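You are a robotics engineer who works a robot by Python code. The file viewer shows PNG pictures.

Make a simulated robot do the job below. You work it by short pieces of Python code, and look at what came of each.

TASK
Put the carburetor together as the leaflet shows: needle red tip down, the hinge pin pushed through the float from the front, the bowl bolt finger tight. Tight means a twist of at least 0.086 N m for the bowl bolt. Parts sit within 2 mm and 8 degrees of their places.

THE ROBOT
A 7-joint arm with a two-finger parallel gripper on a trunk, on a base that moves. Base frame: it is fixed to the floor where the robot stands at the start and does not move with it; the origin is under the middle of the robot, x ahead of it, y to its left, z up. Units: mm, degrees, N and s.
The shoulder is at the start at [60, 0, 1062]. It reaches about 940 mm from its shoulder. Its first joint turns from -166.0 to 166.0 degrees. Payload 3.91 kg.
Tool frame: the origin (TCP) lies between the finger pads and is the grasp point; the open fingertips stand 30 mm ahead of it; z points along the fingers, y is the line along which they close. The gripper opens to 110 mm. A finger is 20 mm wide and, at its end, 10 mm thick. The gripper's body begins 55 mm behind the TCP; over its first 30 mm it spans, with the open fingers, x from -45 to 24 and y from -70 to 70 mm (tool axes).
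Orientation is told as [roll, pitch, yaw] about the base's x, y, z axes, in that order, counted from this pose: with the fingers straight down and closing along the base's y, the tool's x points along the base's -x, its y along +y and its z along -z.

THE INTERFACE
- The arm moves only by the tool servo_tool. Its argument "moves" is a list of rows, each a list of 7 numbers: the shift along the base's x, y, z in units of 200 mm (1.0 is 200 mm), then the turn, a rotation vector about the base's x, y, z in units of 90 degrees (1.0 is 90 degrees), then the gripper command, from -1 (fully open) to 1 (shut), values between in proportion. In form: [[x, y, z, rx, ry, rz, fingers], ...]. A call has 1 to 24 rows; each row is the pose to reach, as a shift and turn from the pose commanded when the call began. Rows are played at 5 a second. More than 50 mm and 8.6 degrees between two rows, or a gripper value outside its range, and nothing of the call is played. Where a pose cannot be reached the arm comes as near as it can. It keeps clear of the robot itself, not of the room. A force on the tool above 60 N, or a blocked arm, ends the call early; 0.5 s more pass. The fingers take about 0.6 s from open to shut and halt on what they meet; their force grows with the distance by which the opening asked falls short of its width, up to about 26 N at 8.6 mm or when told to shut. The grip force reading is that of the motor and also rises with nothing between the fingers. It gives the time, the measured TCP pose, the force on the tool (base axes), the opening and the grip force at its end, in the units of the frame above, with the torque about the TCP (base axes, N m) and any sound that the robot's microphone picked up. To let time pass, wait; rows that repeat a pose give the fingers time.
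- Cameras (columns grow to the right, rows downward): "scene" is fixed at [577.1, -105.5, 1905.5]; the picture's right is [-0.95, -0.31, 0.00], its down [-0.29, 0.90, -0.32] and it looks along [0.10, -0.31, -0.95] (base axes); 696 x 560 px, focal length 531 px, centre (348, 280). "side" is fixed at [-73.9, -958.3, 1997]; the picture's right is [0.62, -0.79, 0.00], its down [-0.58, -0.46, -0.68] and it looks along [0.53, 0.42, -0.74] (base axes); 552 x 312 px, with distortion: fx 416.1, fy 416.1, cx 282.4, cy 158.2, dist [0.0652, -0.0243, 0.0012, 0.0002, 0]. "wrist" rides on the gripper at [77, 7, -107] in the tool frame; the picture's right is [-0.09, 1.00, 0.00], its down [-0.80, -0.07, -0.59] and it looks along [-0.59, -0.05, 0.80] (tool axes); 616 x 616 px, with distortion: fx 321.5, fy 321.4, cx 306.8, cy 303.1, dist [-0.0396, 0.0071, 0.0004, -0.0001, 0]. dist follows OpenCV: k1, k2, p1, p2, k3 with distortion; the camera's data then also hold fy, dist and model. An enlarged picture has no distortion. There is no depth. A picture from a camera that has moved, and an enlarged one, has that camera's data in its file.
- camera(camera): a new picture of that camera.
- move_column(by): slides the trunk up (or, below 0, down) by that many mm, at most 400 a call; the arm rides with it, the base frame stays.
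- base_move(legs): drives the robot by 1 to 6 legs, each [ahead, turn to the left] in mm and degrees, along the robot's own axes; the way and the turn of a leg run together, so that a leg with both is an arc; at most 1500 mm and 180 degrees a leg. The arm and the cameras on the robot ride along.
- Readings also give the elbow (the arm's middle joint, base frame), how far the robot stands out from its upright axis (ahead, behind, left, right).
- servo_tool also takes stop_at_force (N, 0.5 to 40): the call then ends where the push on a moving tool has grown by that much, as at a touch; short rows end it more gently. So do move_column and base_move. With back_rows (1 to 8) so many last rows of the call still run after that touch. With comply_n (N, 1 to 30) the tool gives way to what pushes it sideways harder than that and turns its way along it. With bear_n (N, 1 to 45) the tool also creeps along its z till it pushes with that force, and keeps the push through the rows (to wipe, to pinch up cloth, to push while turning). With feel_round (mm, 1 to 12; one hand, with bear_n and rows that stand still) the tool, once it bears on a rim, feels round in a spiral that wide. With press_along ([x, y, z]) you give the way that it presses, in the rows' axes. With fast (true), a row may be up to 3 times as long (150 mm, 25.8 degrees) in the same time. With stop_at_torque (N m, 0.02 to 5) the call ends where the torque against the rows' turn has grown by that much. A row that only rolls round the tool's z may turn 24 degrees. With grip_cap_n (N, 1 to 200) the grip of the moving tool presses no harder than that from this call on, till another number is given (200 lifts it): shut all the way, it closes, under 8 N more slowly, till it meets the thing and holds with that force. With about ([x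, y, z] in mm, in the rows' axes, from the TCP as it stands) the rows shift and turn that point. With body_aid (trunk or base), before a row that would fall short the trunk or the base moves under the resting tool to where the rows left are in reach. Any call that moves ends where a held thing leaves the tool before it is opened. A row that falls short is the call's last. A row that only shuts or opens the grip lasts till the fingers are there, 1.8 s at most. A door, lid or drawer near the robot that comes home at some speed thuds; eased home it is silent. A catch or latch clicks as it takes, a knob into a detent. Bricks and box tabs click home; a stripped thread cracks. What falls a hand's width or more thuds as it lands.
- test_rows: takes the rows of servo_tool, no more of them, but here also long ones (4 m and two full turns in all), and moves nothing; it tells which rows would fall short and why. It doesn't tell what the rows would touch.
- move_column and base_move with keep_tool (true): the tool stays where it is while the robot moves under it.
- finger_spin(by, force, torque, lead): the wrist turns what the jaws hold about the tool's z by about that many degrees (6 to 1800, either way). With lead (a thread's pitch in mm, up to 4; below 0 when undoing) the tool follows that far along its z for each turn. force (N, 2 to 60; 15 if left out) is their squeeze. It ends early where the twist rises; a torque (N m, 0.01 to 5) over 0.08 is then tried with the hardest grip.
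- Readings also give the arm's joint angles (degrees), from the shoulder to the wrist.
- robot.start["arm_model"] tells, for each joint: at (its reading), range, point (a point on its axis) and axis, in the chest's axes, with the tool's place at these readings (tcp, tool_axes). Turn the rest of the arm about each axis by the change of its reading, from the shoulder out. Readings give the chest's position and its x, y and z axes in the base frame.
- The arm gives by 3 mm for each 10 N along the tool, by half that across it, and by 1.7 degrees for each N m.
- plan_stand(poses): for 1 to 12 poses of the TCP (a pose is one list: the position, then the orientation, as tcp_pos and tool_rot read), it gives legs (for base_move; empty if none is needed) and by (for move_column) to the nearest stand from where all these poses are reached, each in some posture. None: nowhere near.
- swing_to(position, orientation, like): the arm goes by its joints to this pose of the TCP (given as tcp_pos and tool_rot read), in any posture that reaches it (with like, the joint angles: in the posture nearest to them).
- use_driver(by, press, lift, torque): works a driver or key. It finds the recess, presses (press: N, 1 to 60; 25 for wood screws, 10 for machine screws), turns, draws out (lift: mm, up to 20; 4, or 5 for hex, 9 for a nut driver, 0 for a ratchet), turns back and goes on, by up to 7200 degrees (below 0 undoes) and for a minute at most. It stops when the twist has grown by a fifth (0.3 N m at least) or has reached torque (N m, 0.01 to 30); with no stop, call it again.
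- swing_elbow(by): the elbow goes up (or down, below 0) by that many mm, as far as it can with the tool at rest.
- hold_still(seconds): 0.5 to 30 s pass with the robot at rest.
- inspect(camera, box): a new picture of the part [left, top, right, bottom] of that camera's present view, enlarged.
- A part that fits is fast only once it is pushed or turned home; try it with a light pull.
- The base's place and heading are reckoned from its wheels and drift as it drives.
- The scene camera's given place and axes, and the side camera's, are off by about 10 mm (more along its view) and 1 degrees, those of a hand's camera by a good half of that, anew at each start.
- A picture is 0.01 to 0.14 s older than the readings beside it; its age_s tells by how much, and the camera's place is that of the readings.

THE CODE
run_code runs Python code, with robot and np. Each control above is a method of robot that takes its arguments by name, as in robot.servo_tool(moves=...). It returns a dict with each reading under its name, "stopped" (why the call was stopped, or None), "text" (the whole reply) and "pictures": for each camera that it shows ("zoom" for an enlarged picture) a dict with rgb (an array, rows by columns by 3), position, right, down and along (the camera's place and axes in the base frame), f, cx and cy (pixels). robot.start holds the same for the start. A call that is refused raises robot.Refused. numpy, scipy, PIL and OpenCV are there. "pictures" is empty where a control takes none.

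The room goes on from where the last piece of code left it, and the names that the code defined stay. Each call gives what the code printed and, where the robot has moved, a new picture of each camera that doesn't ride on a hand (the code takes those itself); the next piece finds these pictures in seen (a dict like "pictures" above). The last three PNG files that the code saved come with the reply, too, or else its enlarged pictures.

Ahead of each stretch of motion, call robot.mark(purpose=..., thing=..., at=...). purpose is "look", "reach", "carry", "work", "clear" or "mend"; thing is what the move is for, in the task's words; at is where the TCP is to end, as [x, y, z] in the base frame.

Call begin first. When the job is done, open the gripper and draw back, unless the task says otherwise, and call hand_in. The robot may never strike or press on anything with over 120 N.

Request:
begin()

```text
The code runs in /workdir/runs/start0.
clock: 0.0
tcp_pos: [404.1, -76.1, 1143.0]
tool_rot: [-0.1, -0.1, -0.1]
contact_force: [0.8, 0.3, -0.2]
torque: [0.0, 0.02, 0.0]
grip_width: 109.8
finger_force: 0.1
joint angles: [9.9, -3.5, -2.6, 115.5, -0.2, 68.1, -12.4]
elbow: [77.3, -2.0, 1446.8]
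trunk travel left (down, up): [-507.0, 103.0]
robot x, y, heading: [-2.0, 0.4, 0.0]
stands out: [452.0, 250.0, 258.0, 258.0]
chest position: [0.1, 0.4, 1061.6]
chest axes: [[1.0, 0.0, 0.0], [0.0, 1.0, -0.0001], [0.0, 0.0001, 1.0]]
at 0 s; pictures: scene, side
```

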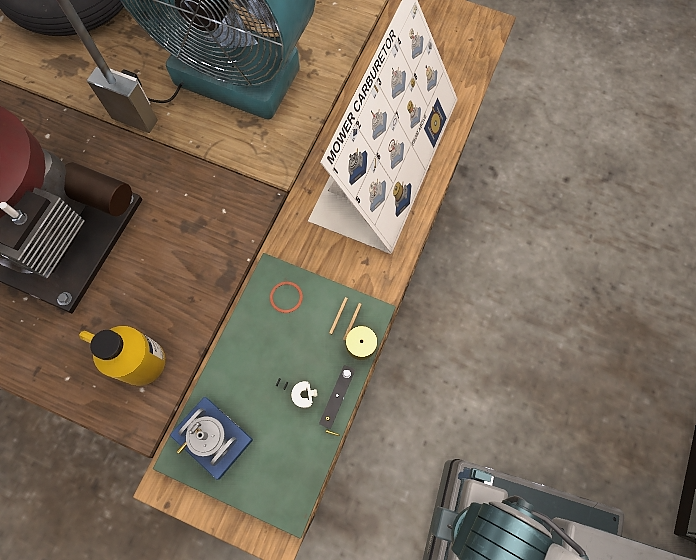

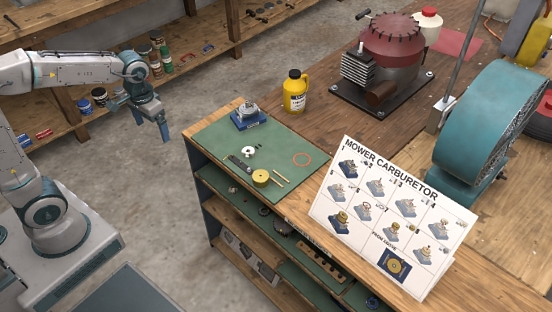

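```python
from PIL import Image
print(robot.start.keys())
print(robot.start['arm_model'])
def sv(p,name,scale=1):
    im=Image.fromarray(np.asarray(p['rgb']).astype(np.uint8))
    if scale!=1: im=im.resize((int(im.width*scale),int(im.height*scale)),Image.LANCZOS)
    im.save(name)
r=robot.inspect(camera='side',box=[300,125,480,305]); print(r['text']); z1=r['pictures']['zoom']; sv(z1,'a.png'); print(z1['rgb'].shape)
r=robot.inspect(camera='scene',box=[260,270,400,450]); z2=r['pictures']['zoom']; sv(z2,'b.png')
r=robot.inspect(camera='scene',box=[160,385,265,490]); z3=r['pictures']['zoom']; sv(z3,'c.png')
```

```text
dict_keys(['stopped', 'text', 'clock', 'tcp_pos', 'tool_rot', 'contact_force', 'torque', 'grip_width', 'finger_force', 'joint angles', 'elbow', 'trunk travel left (down, up)', 'robot x, y, heading', 'stands out', 'chest position', 'chest axes', 'pictures', 'arm_model'])
{'at': [9.85, -3.54, -2.6, 115.47, -0.18, 68.06, -12.38], 'range': [[-164.0, 164.0], [-84.0, 118.0], [-147.0, 147.0], [2.0, 147.0], [-164.0, 164.0], [-115.0, 115.0], [-172.0, 172.0]], 'point': [[60.0, -0.1, -159.9], [60.0, -0.1, 0.1], [53.0, 1.1, 113.8], [73.7, -4.2, 381.7], [188.9, -29.6, 374.9], [404.6, -76.9, 286.0], [404.6, -76.9, 216.0]], 'axis': [[0.0, 0.0001, -1.0], [0.1712, 0.9852, 0.0001], [-0.0609, 0.0105, 0.9981], [0.2155, 0.9765, 0.0029], [0.9061, -0.1989, -0.3735], [0.2144, 0.9768, 0.0], [0.0, 0.0, -1.0]], 'slides': [False, False, False, False, False, False, False], 'tcp': [404.6, -76.9, 81.0], 'tool_axes': [[-1.0, 0.0, 0.0], [0.0, 1.0, 0.0], [0.0, 0.0, -1.0]]}
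1.76 times; it has an f, cx and cy of its own
(315, 552, 3)
at 0 s; pictures: a.png, b.png, c.png
```

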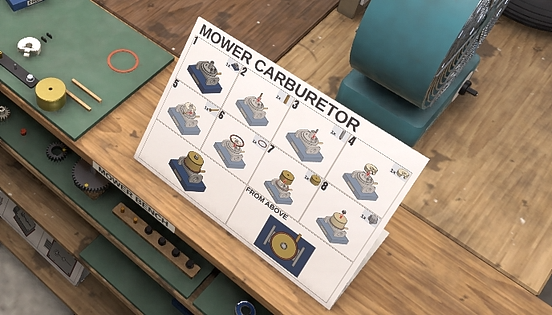

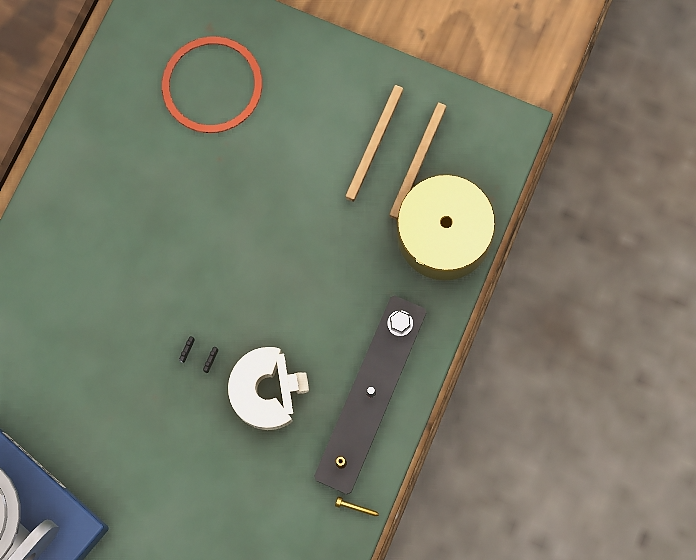

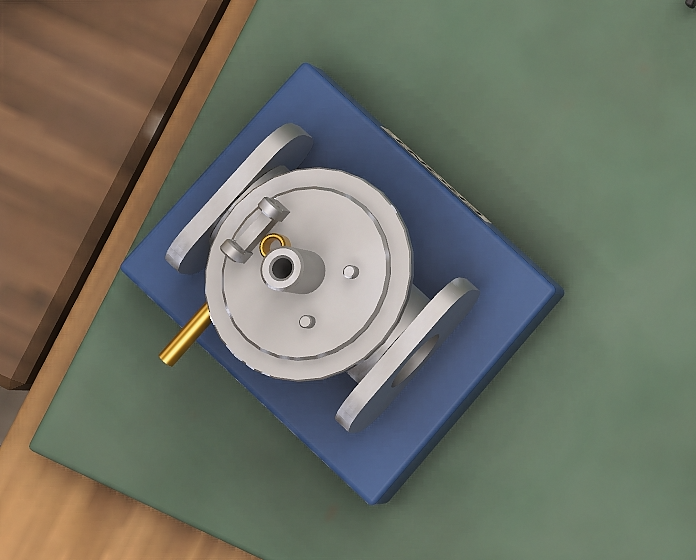

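```python
def zoom(cam,box):
    return robot.inspect(camera=cam,box=list(box))['pictures']['zoom']
def grid(ps,cols,name,scale=1):
    ims=[Image.fromarray(np.asarray(p['rgb']).astype(np.uint8)) for p in ps]
    w=max(i.width for i in ims);h=max(i.height for i in ims)
    rows=(len(ims)+cols-1)//cols
    G=Image.new('RGB',(w*cols,h*rows))
    for k,i in enumerate(ims): G.paste(i,((k%cols)*w,(k//cols)*h))
    if scale!=1: G=G.resize((int(G.width*scale),int(G.height*scale)),Image.LANCZOS)
    G.save(name)
cs=[(351,167),(378,184),(408,205),(439,227),(339,191),(364,210),(393,231),(425,254)]
ps=[zoom('side',(x-28,y-16,x+28,y+16)) for x,y in cs]
grid(ps[:4],2,'a.png',1.5);grid(ps[4:],2,'b.png',1.5)
ps=[zoom('side',(x-32,y-18,x+32,y+18)) for x,y in [(339,222),(395,265),(250,115),(250,165)]]
grid(ps,2,'c.png',1.5)
```

```text
at 0 s; pictures: a.png, b.png, c.png
```

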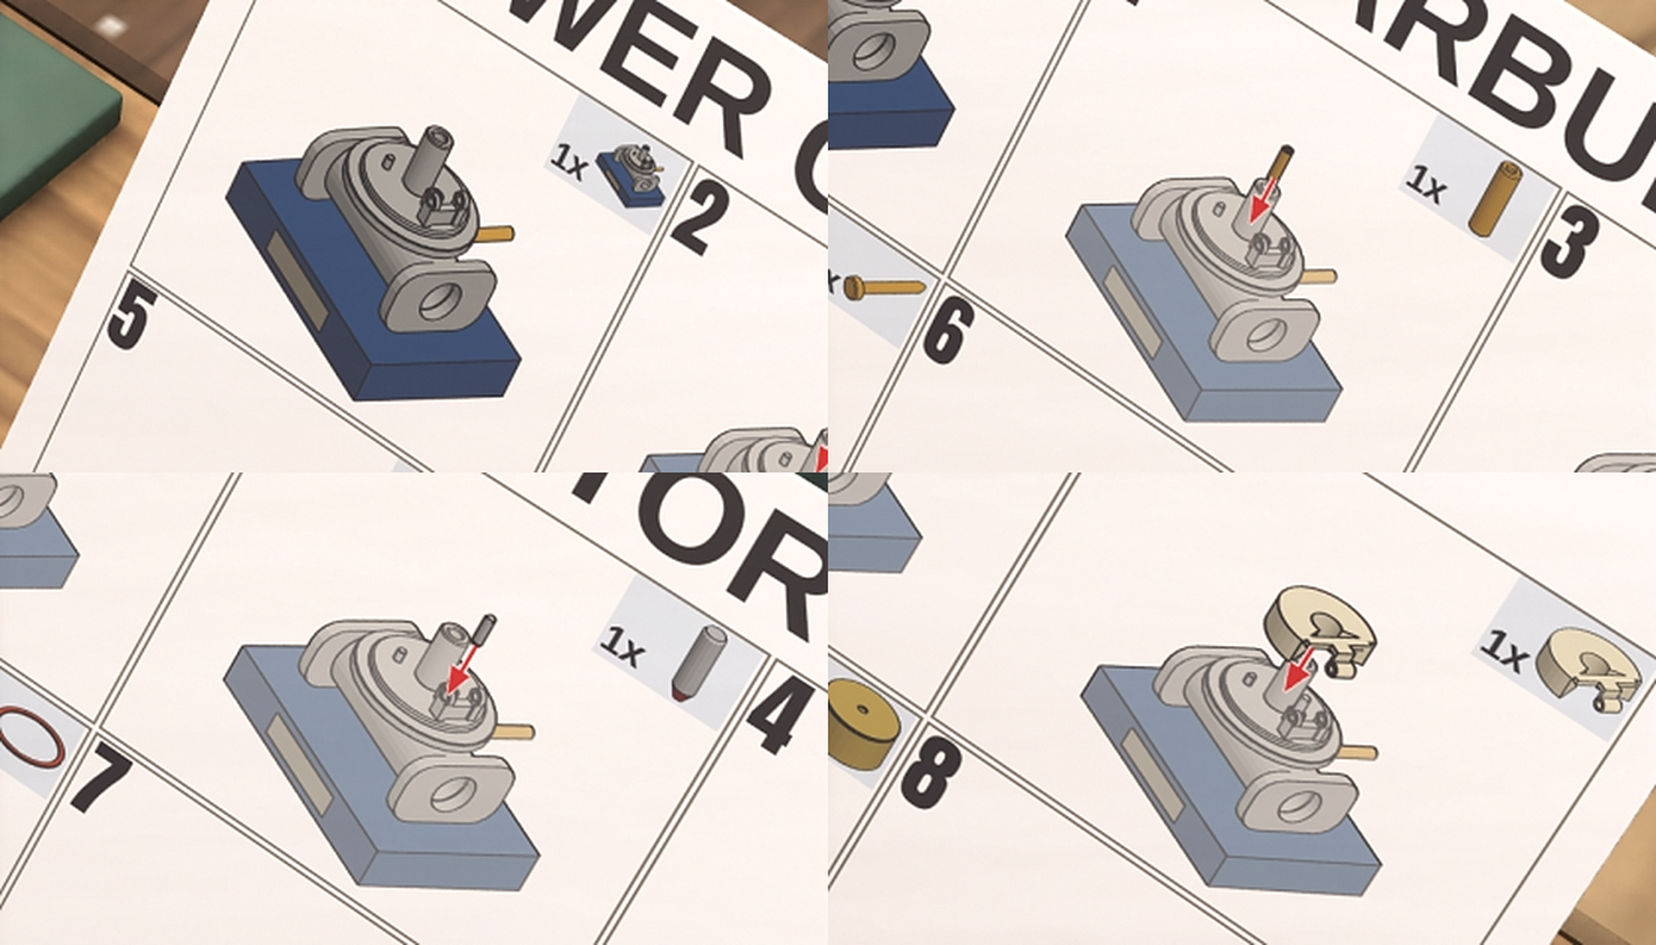

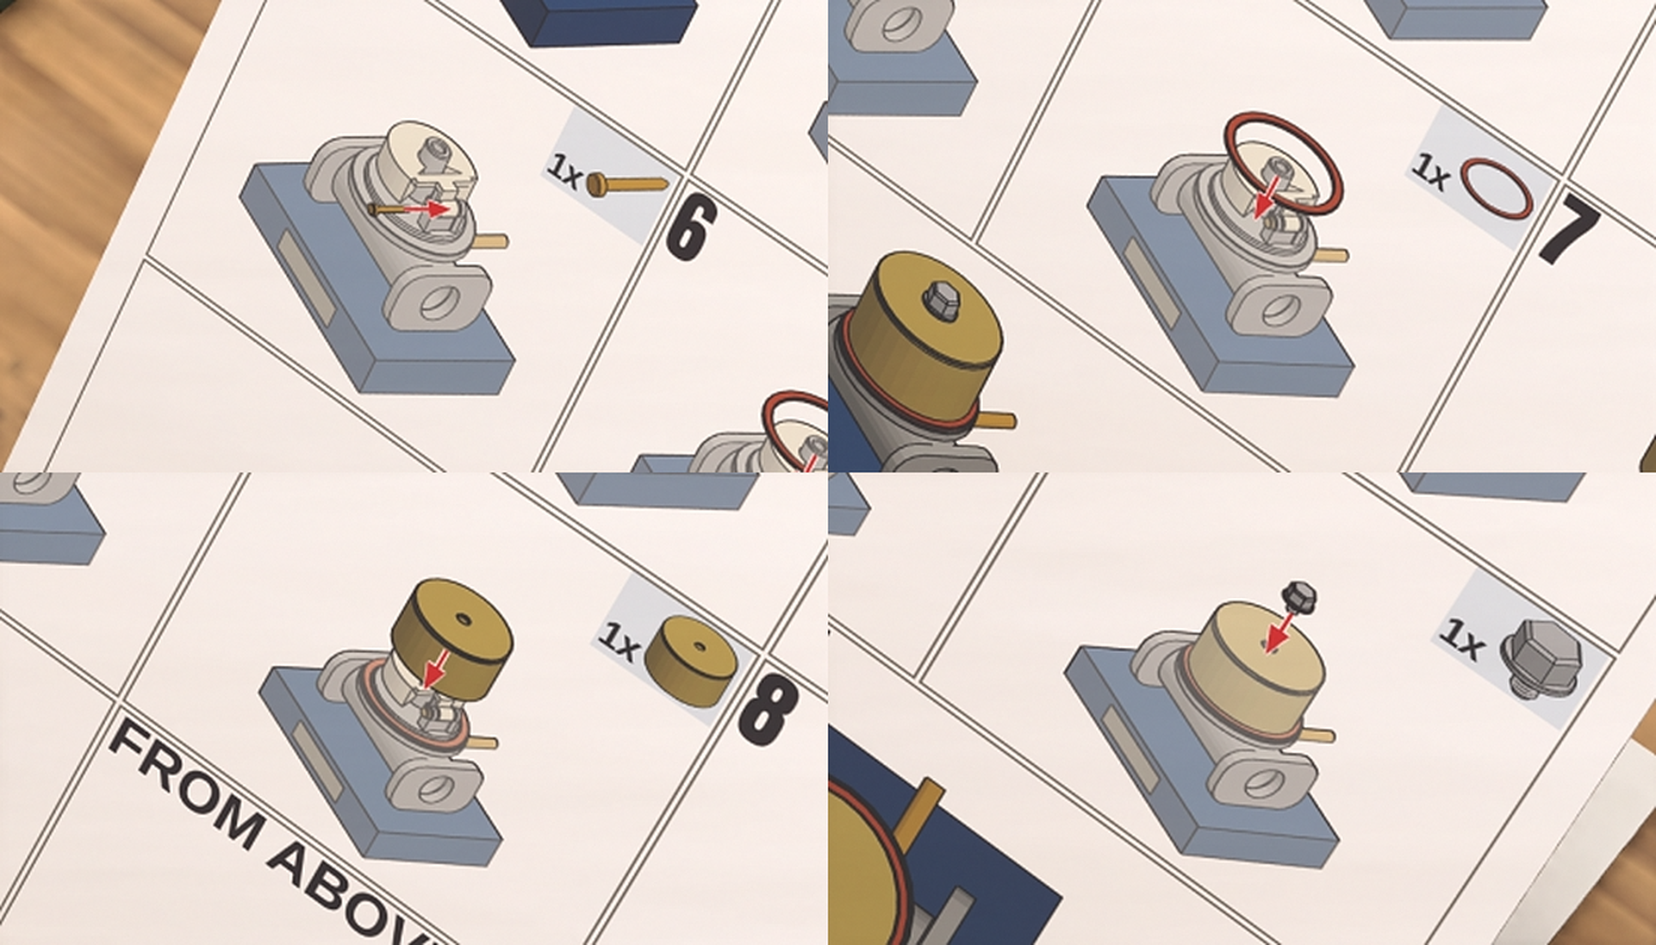

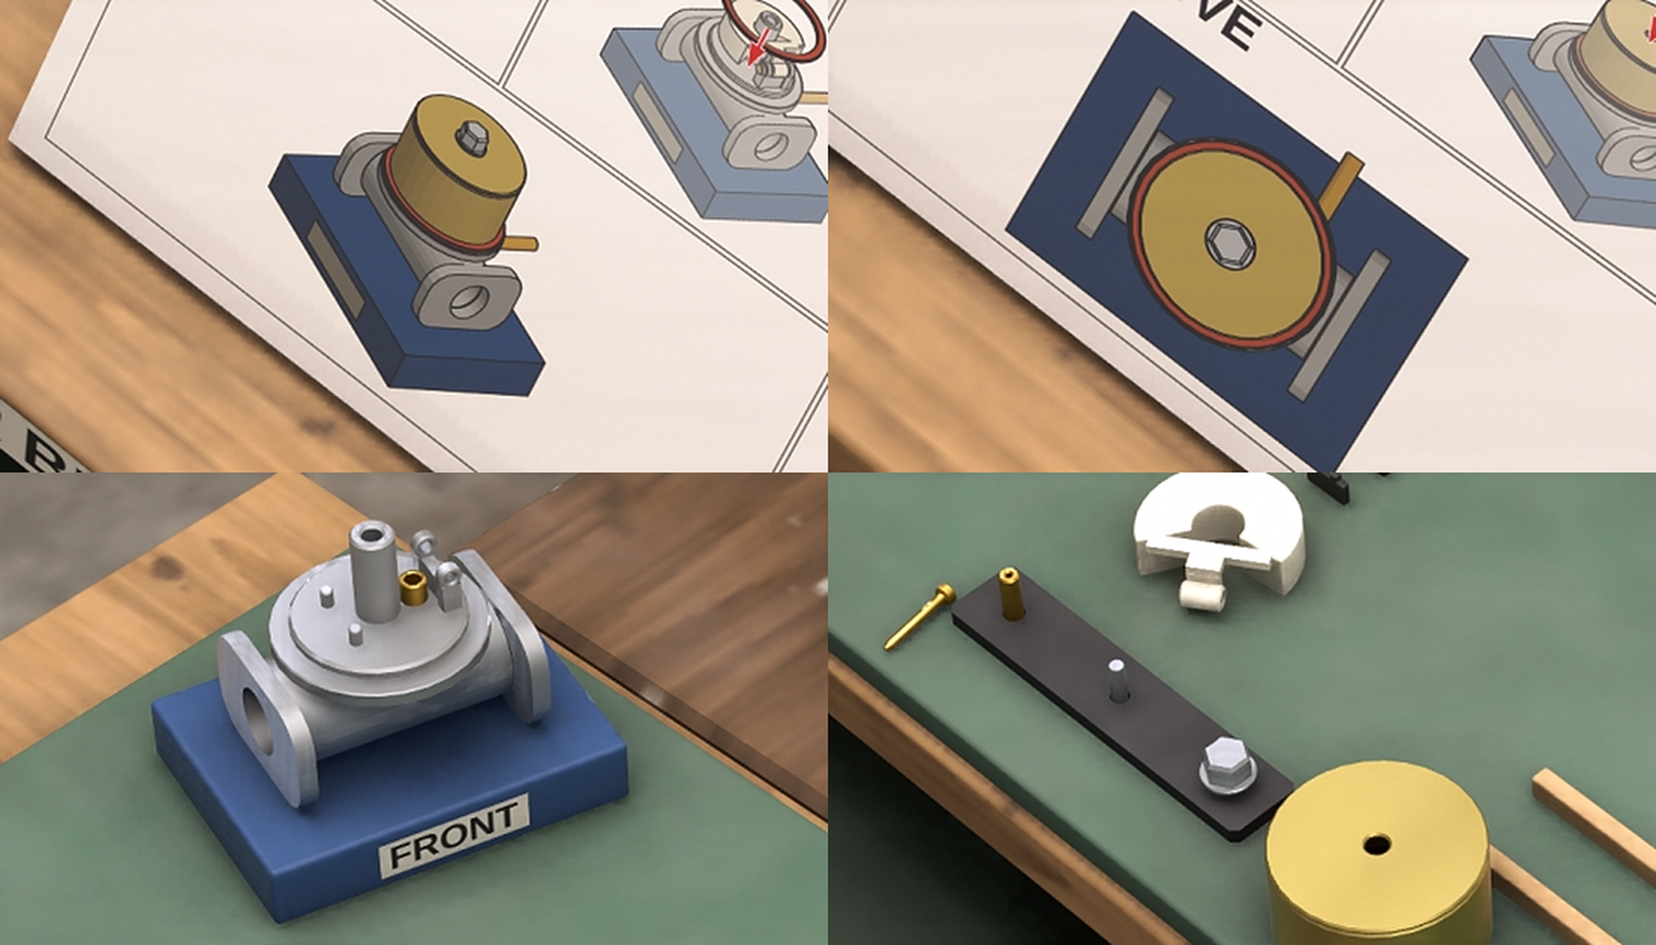

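```python
def zc(cam,x,y,w=None):
    W,H={'scene':(696,560),'side':(552,312),'wrist':(616,616)}[cam]
    if w is None: w=W/6
    h=w*H/W
    return zoom(cam,(x-w/2,y-h/2,x+w/2,y+h/2))
S={}
S['side_body']=zc('side',249,113,60)
S['side_parts']=zc('side',243,160,60)
S['side_gask']=zc('side',283,170,92)
for k,n in zip(S,'abc'):
    p=S[k]; print(k,{a:p[a] for a in p if a!='rgb'},p['rgb'].shape); sv(p,n+'.png',2)
```

```text
side_body {'position': array([ -73.9, -958.3, 1997. ]), 'right': array([ 0.6174, -0.7866,  0.    ]), 'down': array([-0.58  , -0.4553, -0.6755]), 'along': array([ 0.5314,  0.4171, -0.7373]), 'f': 3831.4, 'cx': 583.0, 'cy': 573.0, 'age_s': 0.02} (315, 552, 3)
side_parts {'position': array([ -73.9, -958.3, 1997. ]), 'right': array([ 0.6174, -0.7866,  0.    ]), 'down': array([-0.58  , -0.4553, -0.6755]), 'along': array([ 0.5314,  0.4171, -0.7373]), 'f': 3836.6, 'cx': 638.6, 'cy': 140.5, 'age_s': 0.02} (315, 552, 3)
side_gask {'position': array([ -73.9, -958.3, 1997. ]), 'right': array([ 0.6174, -0.7866,  0.    ]), 'down': array([-0.58  , -0.4553, -0.6755]), 'along': array([ 0.5314,  0.4171, -0.7373]), 'f': 2498.4, 'cx': 272.5, 'cy': 86.5, 'age_s': 0.02} (315, 552, 3)
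at 0 s; pictures: a.png, b.png, c.png
```

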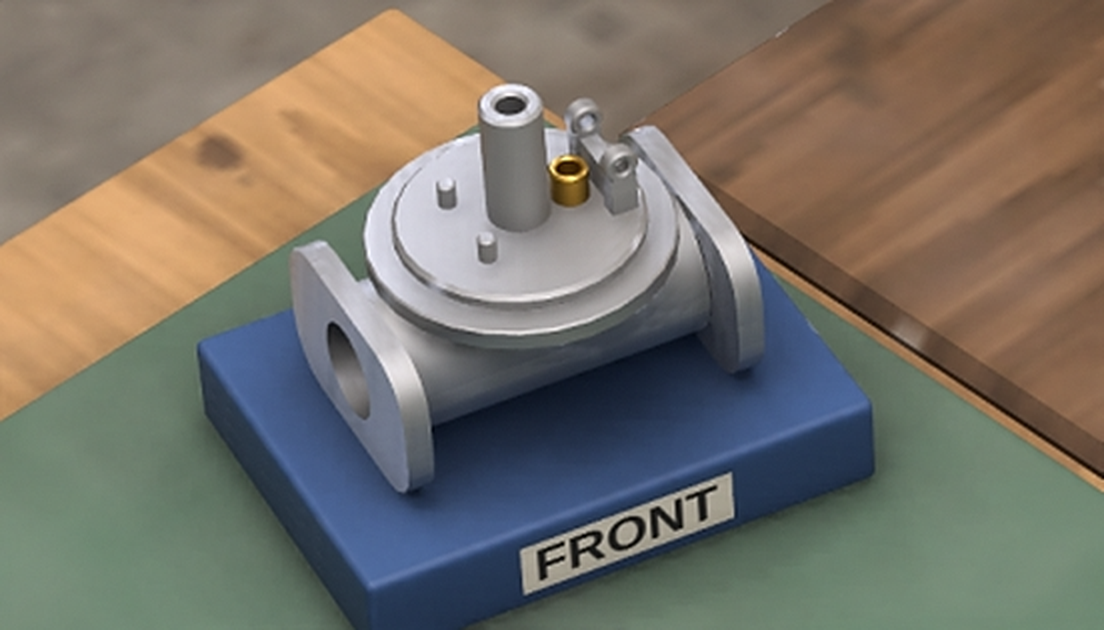

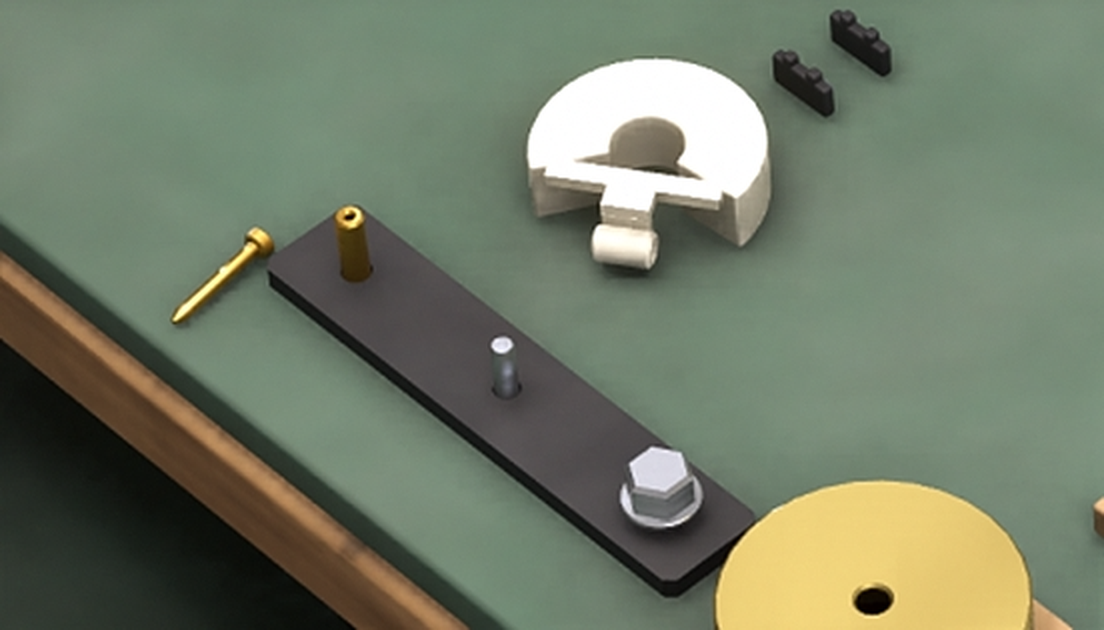

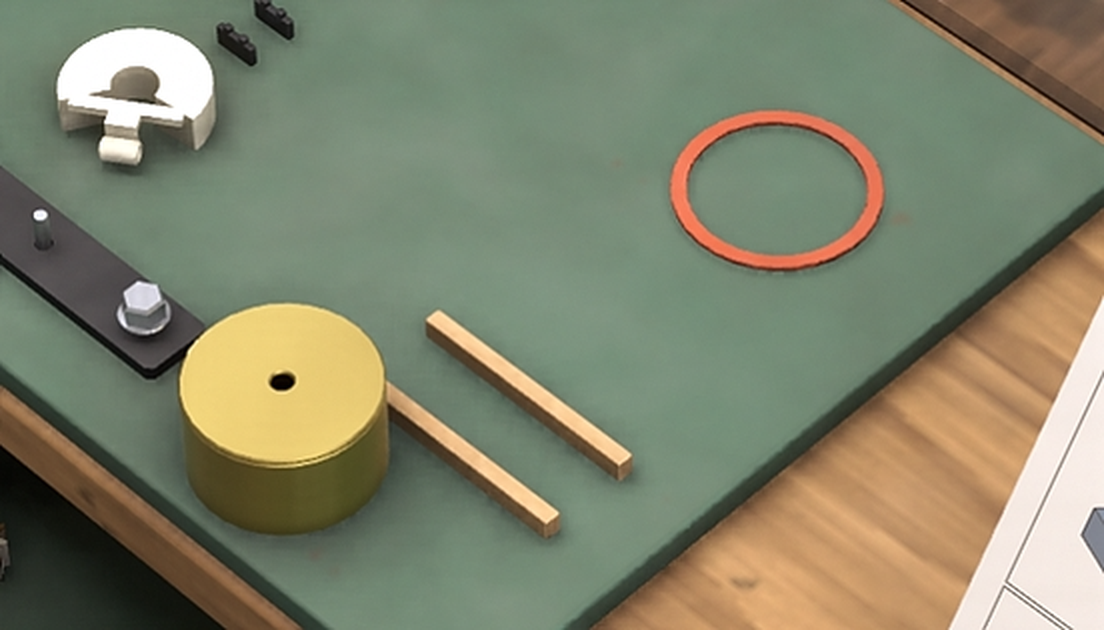

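```python
S['sc_body']=zc('scene',211,438,110)
S['sc_parts']=zc('scene',320,403,100)
S['sc_gask']=zc('scene',324,320,116)
for k,n in zip(['sc_body','sc_parts','sc_gask'],'abc'):
    p=S[k]; print(k,{a:p[a] for a in p if a!='rgb'},p['rgb'].shape); sv(p,n+'.png',2)
```

```text
sc_body {'position': array([ 577.1, -105.5, 1905.5]), 'right': array([-0.9512, -0.3085,  0.    ]), 'down': array([-0.2917,  0.8997, -0.3248]), 'along': array([ 0.1002, -0.309 , -0.9458]), 'f': 3357.4, 'cx': 1213.9, 'cy': -718.6, 'age_s': 0.029} (560, 696, 3)
sc_parts {'position': array([ 577.1, -105.5, 1905.5]), 'right': array([-0.9512, -0.3085,  0.    ]), 'down': array([-0.2917,  0.8997, -0.3248]), 'along': array([ 0.1002, -0.309 , -0.9458]), 'f': 3697.1, 'cx': 542.9, 'cy': -576.1, 'age_s': 0.029} (560, 696, 3)
sc_gask {'position': array([ 577.1, -105.5, 1905.5]), 'right': array([-0.9512, -0.3085,  0.    ]), 'down': array([-0.2917,  0.8997, -0.3248]), 'along': array([ 0.1002, -0.309 , -0.9458]), 'f': 3184.9, 'cx': 491.9, 'cy': 40.2, 'age_s': 0.029} (560, 696, 3)
at 0 s; pictures: a.png, b.png, c.png
```

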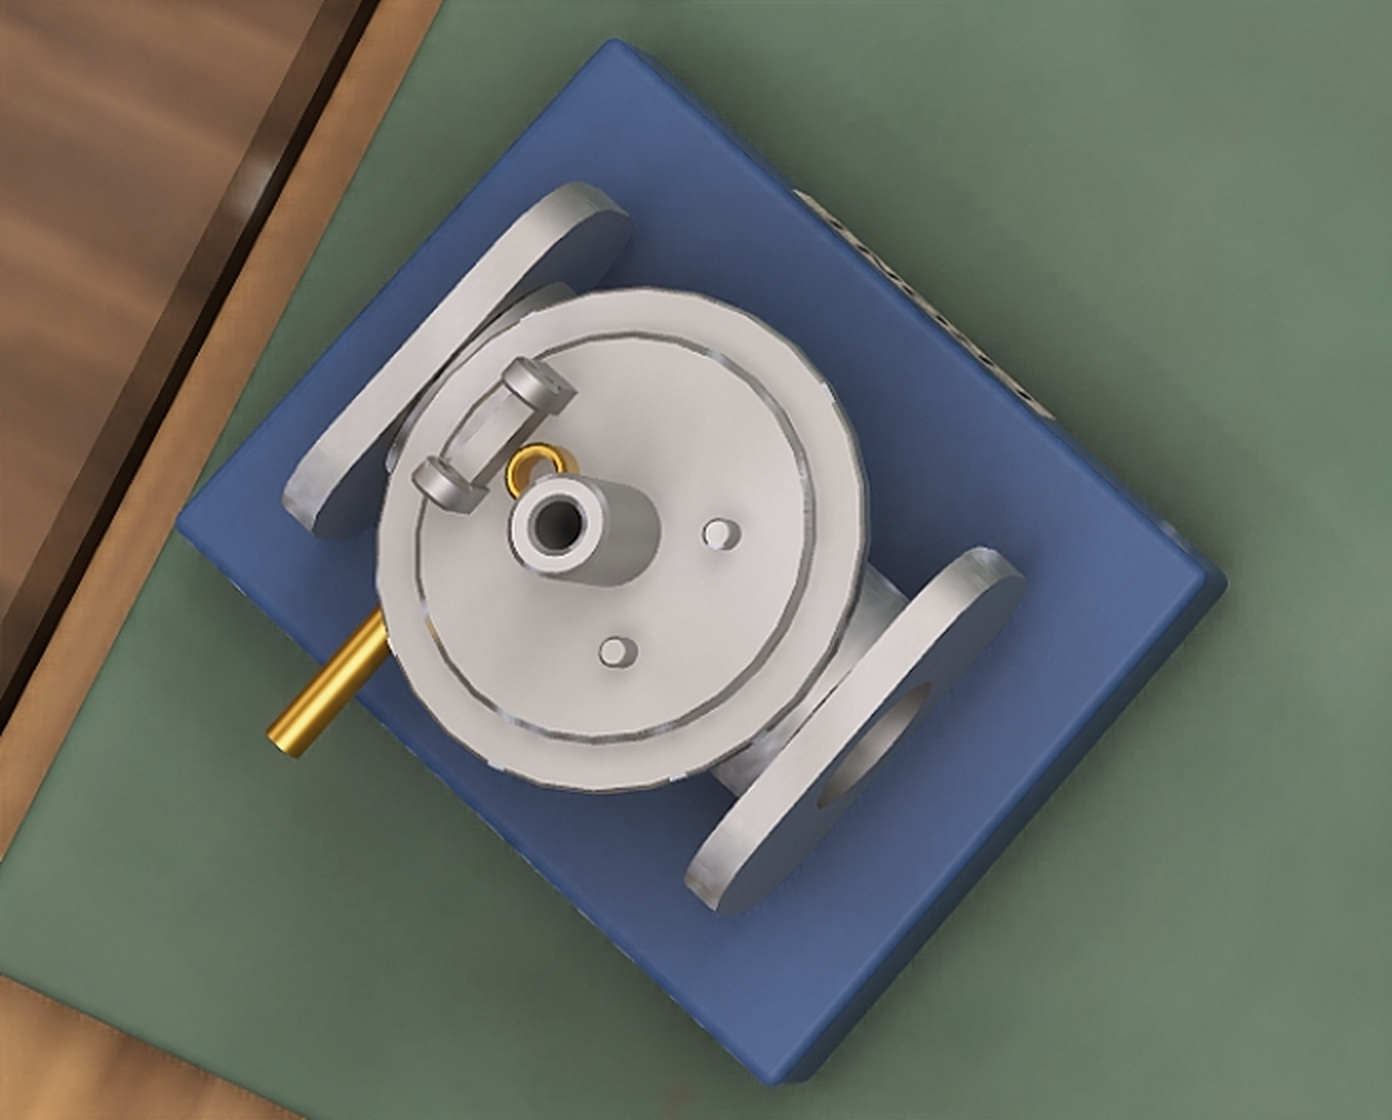

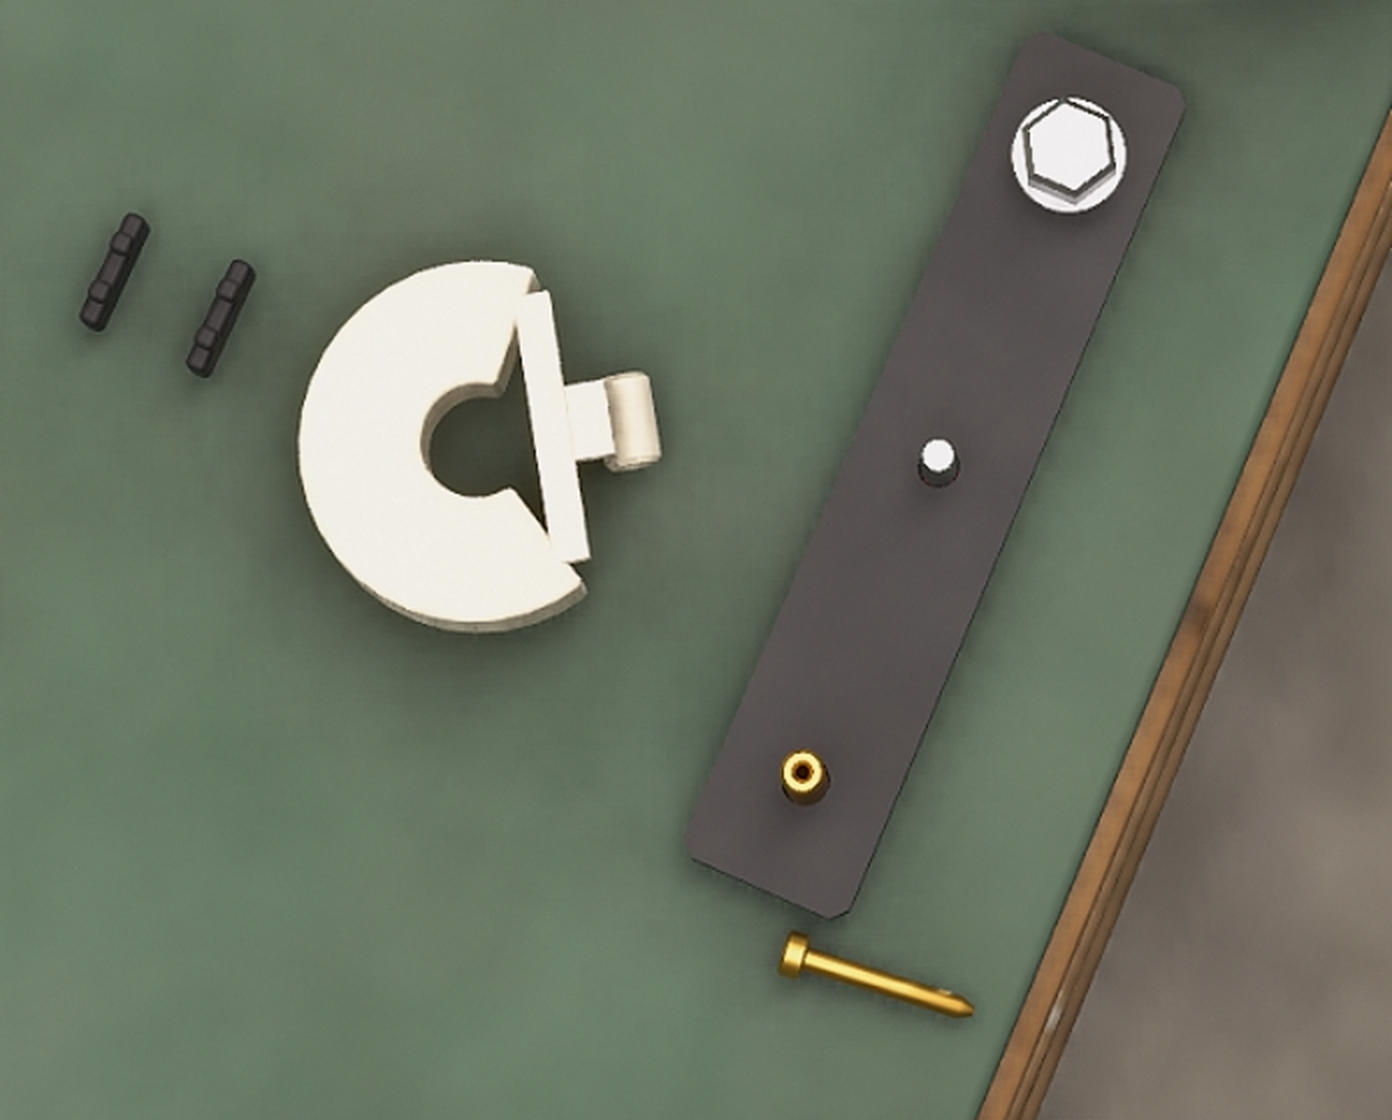

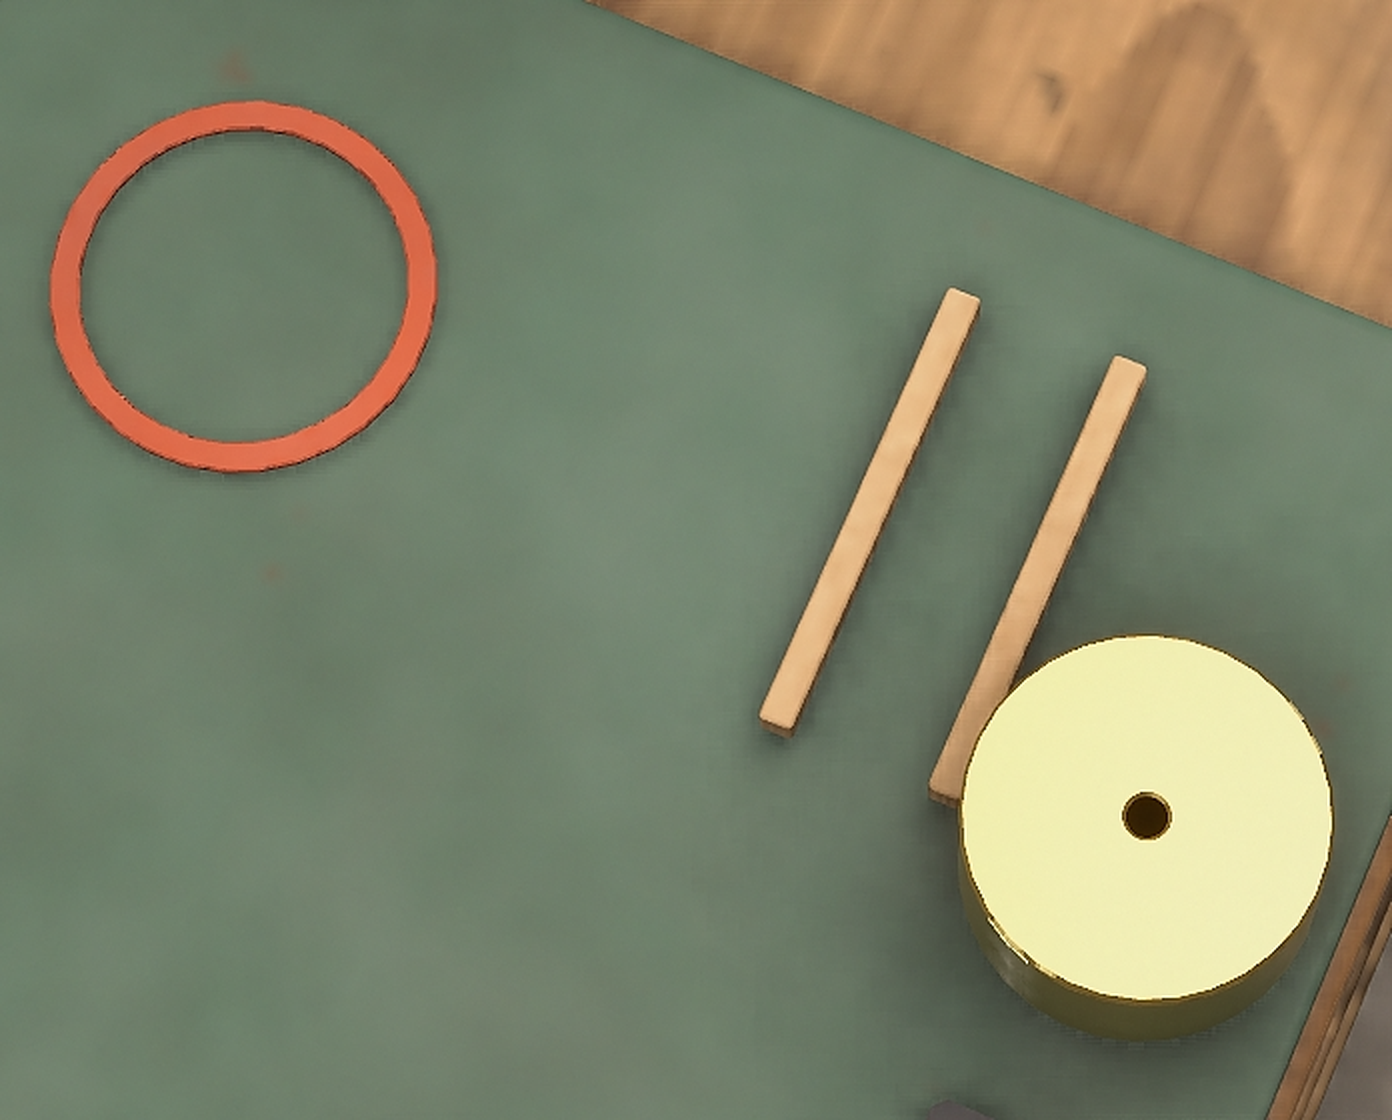

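```python
np.set_printoptions(precision=2,suppress=True,linewidth=150)
from scipy.spatial.transform import Rotation as Rot
import cv2
def ray(p,u,v,s=1):
    d=np.array(p['along'])+np.array(p['right'])*(u/s-p['cx'])/p['f']+np.array(p['down'])*(v/s-p['cy'])/p['f']
    return np.array(p['position'],float),d/np.linalg.norm(d)
def tri(rs):
    A=np.zeros((3,3));b=np.zeros(3)
    for o,d in rs:
        M=np.eye(3)-np.outer(d,d);A+=M;b+=M@o
    X=np.linalg.solve(A,b)
    return X,[np.linalg.norm(np.cross(X-o,d)) for o,d in rs]
def onz(r,z):
    o,d=r; return o+d*(z-o[2])/d[2]
def proj(p,X,s=1):
    d=np.array(X)-p['position']; z=d@p['along']
    return np.array([(p['cx']+p['f']*(d@p['right'])/z)*s,(p['cy']+p['f']*(d@p['down'])/z)*s]).T
M={
'post':(('sc_body',557,524),('side_body',511,105)),
'seat':(('sc_body',535,473),('side_body',568,167)),
'earF':(('sc_body',531,381),('side_body',618,160)),
'earB':(('sc_body',441,480),('side_body',583,116)),
'stud1':(('sc_body',717,533),('side_body',486,238)),
'stud2':(('sc_body',613,651),('side_body',445,184)),
'baseFL':(('sc_body',1205,577),('side_body',368,588)),
'baseFR':(('sc_body',614,42),('side_body',870,403)),
'baseBL':(('sc_body',772,1080),('side_body',199,346)),
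'jet':(('sc_parts',802,771),('side_parts',349,214)),
'needle':(('sc_parts',938,455),('side_parts',502,345)),
'bolt':(('sc_parts',1069,147),('side_parts',659,469)),
'pintip':(('sc_parts',972,1011),('side_parts',173,321)),
'pinhead':(('sc_parts',794,955),('side_parts',259,242)),
'barrel':(('sc_parts',633,421),('side_parts',625,245)),
'bowl':(('sc_gask',1147,816),('side_gask',282,381)),
'gask':(('sc_gask',244,286),('side_gask',777,189)),
'stick1a':(('sc_gask',777,721),('side_gask',438,318)),
'stick1b':(('sc_gask',964,297),('side_gask',621,459)),
'stick2b':(('sc_gask',1130,365),('side_gask',548,517)),
'fl1':(('sc_parts',532,270),('side_parts',737,198)),
'fl2':(('sc_parts',581,583),('side_parts',531,168)),
}
P0={}
for k,v in M.items():
    X,e=tri([ray(S[a],u,w,2) for a,u,w in v]);P0[k]=X;print(k,X,np.round(e,1))
w=robot.camera(camera='wrist'); print(w['text']); pw=w['pictures']['wrist']; print({a:pw[a] for a in pw if a!='rgb'}); sv(pw,'a.png',1.5)
S['side_grip']=zc('side',140,110,130); sv(S['side_grip'],'b.png',2)
```

```text
post [835.03 -68.49 945.06] [0.6 0.6]
seat [846.59 -72.96 922.64] [0.8 0.8]
earF [850.45 -84.4  928.07] [0.9 0.9]
earB [857.47 -68.15 927.23] [0.8 0.8]
stud1 [819.43 -73.32 921.16] [0.7 0.7]
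stud2 [827.4  -54.22 920.77] [0.6 0.6]
baseFL [760.59 -87.95 870.93] [1.1 1.1]
baseFR [ 874.62 -132.78  868.26] [1.3 1.3]
baseBL [795.97  -4.13 868.72] [0. 0.]
jet [ 636.3  -167.43  874.91] [2.1 2.1]
needle [ 631.74 -213.05  871.31] [2.7 2.7]
bolt [ 627.32 -258.62  870.57] [3.1 3.1]
pintip [ 605.26 -145.71  855.1 ] [2. 2.]
pinhead [ 630.8  -145.24  856.43] [1.8 1.8]
barrel [ 674.68 -205.91  859.01] [2.2 2.2]
bowl [ 617.5  -323.44  888.07] [4. 4.]
gask [ 795.63 -372.2   850.64] [4.1 4.1]
stick1a [ 683.42 -326.71  858.12] [3.2 3.2]
stick1b [ 674.7  -405.28  860.18] [5.2 5.2]
stick2b [ 643.92 -402.27  860.88] [5.3 5.3]
fl1 [ 693.83 -220.22  866.47] [2.6 2.6]
fl2 [ 673.55 -182.22  867.07] [2.2 2.2]
taken
{'position': array([ 328.2,  -70.6, 1250.2]), 'right': array([ 0.09,  1.  , -0.  ]), 'down': array([ 0.8 , -0.07,  0.59]), 'along': array([ 0.59, -0.05, -0.81]), 'f': 321.5, 'cx': 306.8, 'cy': 303.1, 'fy': 321.4, 'dist': array([-0.04,  0.01,  0.  , -0.  ,  0.  ]), 'model': 'radial', 'age_s': 0.035}
at 0 s; pictures: a.png, b.png
```

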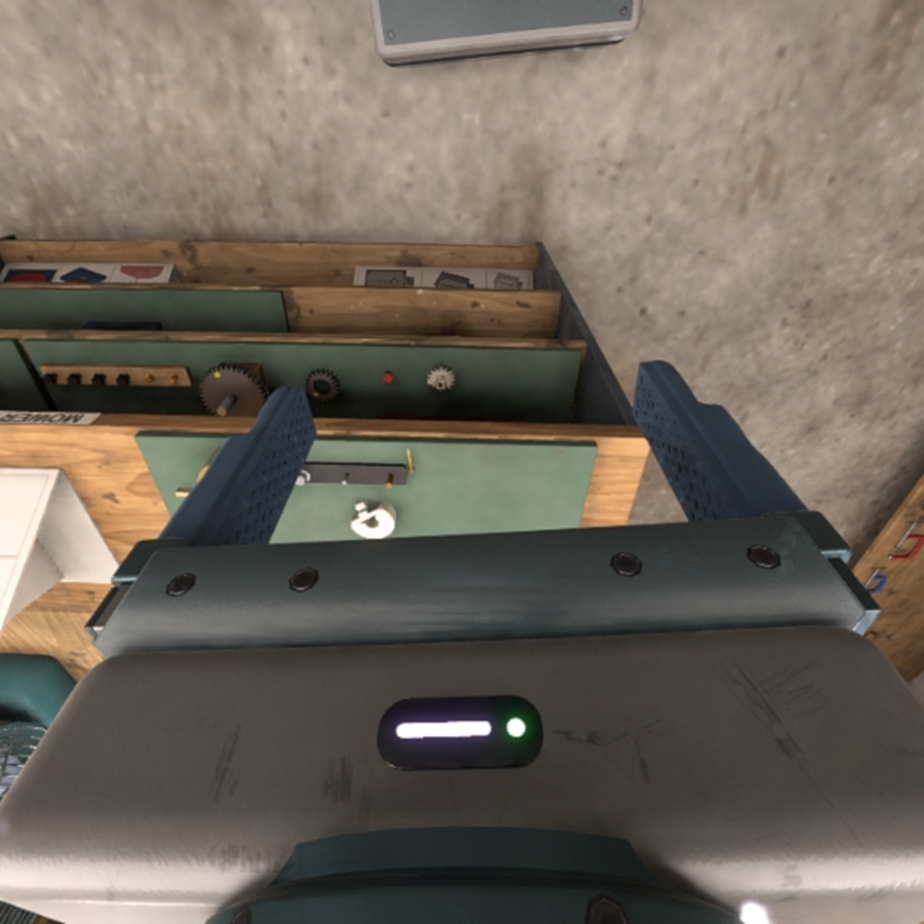

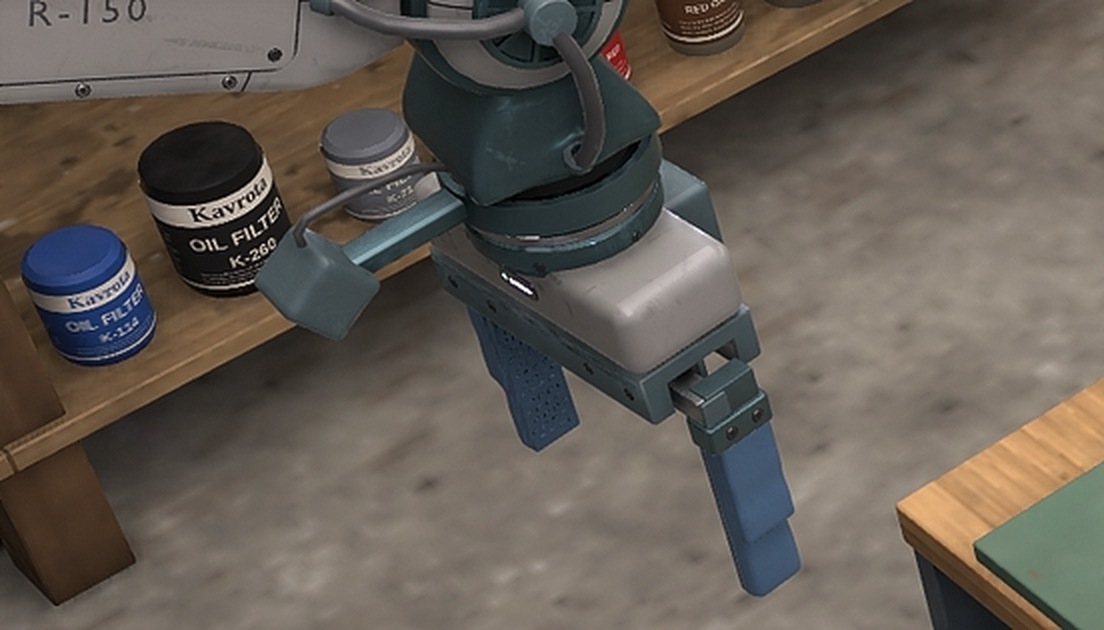

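```python
V={}  # views: name -> dict(state, pics)
V['v0']={'st':robot.start,'full':pw}
V['v0']['fl']=zc('wrist',190,290); V['v0']['fr']=zc('wrist',445,272)
V['v0']['parts']=zc('wrist',245,325)
grid([V['v0']['fl'],V['v0']['fr']],2,'a.png',1.25)
sv(V['v0']['parts'],'b.png',1.5)
V['v0']['side_f']=zc('side',153,126,70); sv(V['v0']['side_f'],'c.png',2)
np.set_printoptions(precision=4)
for k in ['fl','fr']: print({a:V['v0'][k][a] for a in V['v0'][k] if a!='rgb'})
np.set_printoptions(precision=2)
print(robot.start['tcp_pos'],robot.start['tool_rot'])
print(robot.plan_stand(poses=[[636,-167,895,0,0,-21],[835,-68,1020,0,0,-21],[850,-110,955,0,0,-111],[796,-372,880,0,0,-21],[615,-145,880,0,0,0],[617,-323,900,0,0,0],[695,-197,885,0,0,-152]])['text'])
```

```text
{'position': array([ 328.2,  -70.6, 1250.2]), 'right': array([ 0.0872,  0.9962, -0.0006]), 'down': array([ 0.8023, -0.0698,  0.5928]), 'along': array([ 0.5906, -0.0522, -0.8053]), 'f': 1894.2, 'cx': 1002.6, 'cy': 386.6, 'age_s': 0.035}
{'position': array([ 328.2,  -70.6, 1250.2]), 'right': array([ 0.0872,  0.9962, -0.0006]), 'down': array([ 0.8023, -0.0698,  0.5928]), 'along': array([ 0.5906, -0.0522, -0.8053]), 'f': 1878.7, 'cx': -509.4, 'cy': 493.1, 'age_s': 0.035}
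[404.1, -76.1, 1143.0] [-0.1, -0.1, -0.1]
legs: [[0.0, -18.4], [237.2, 0.0], [0.0, 18.4]]
by: 0.0
at 0 s; pictures: scene, side, a.png, b.png, c.png
```

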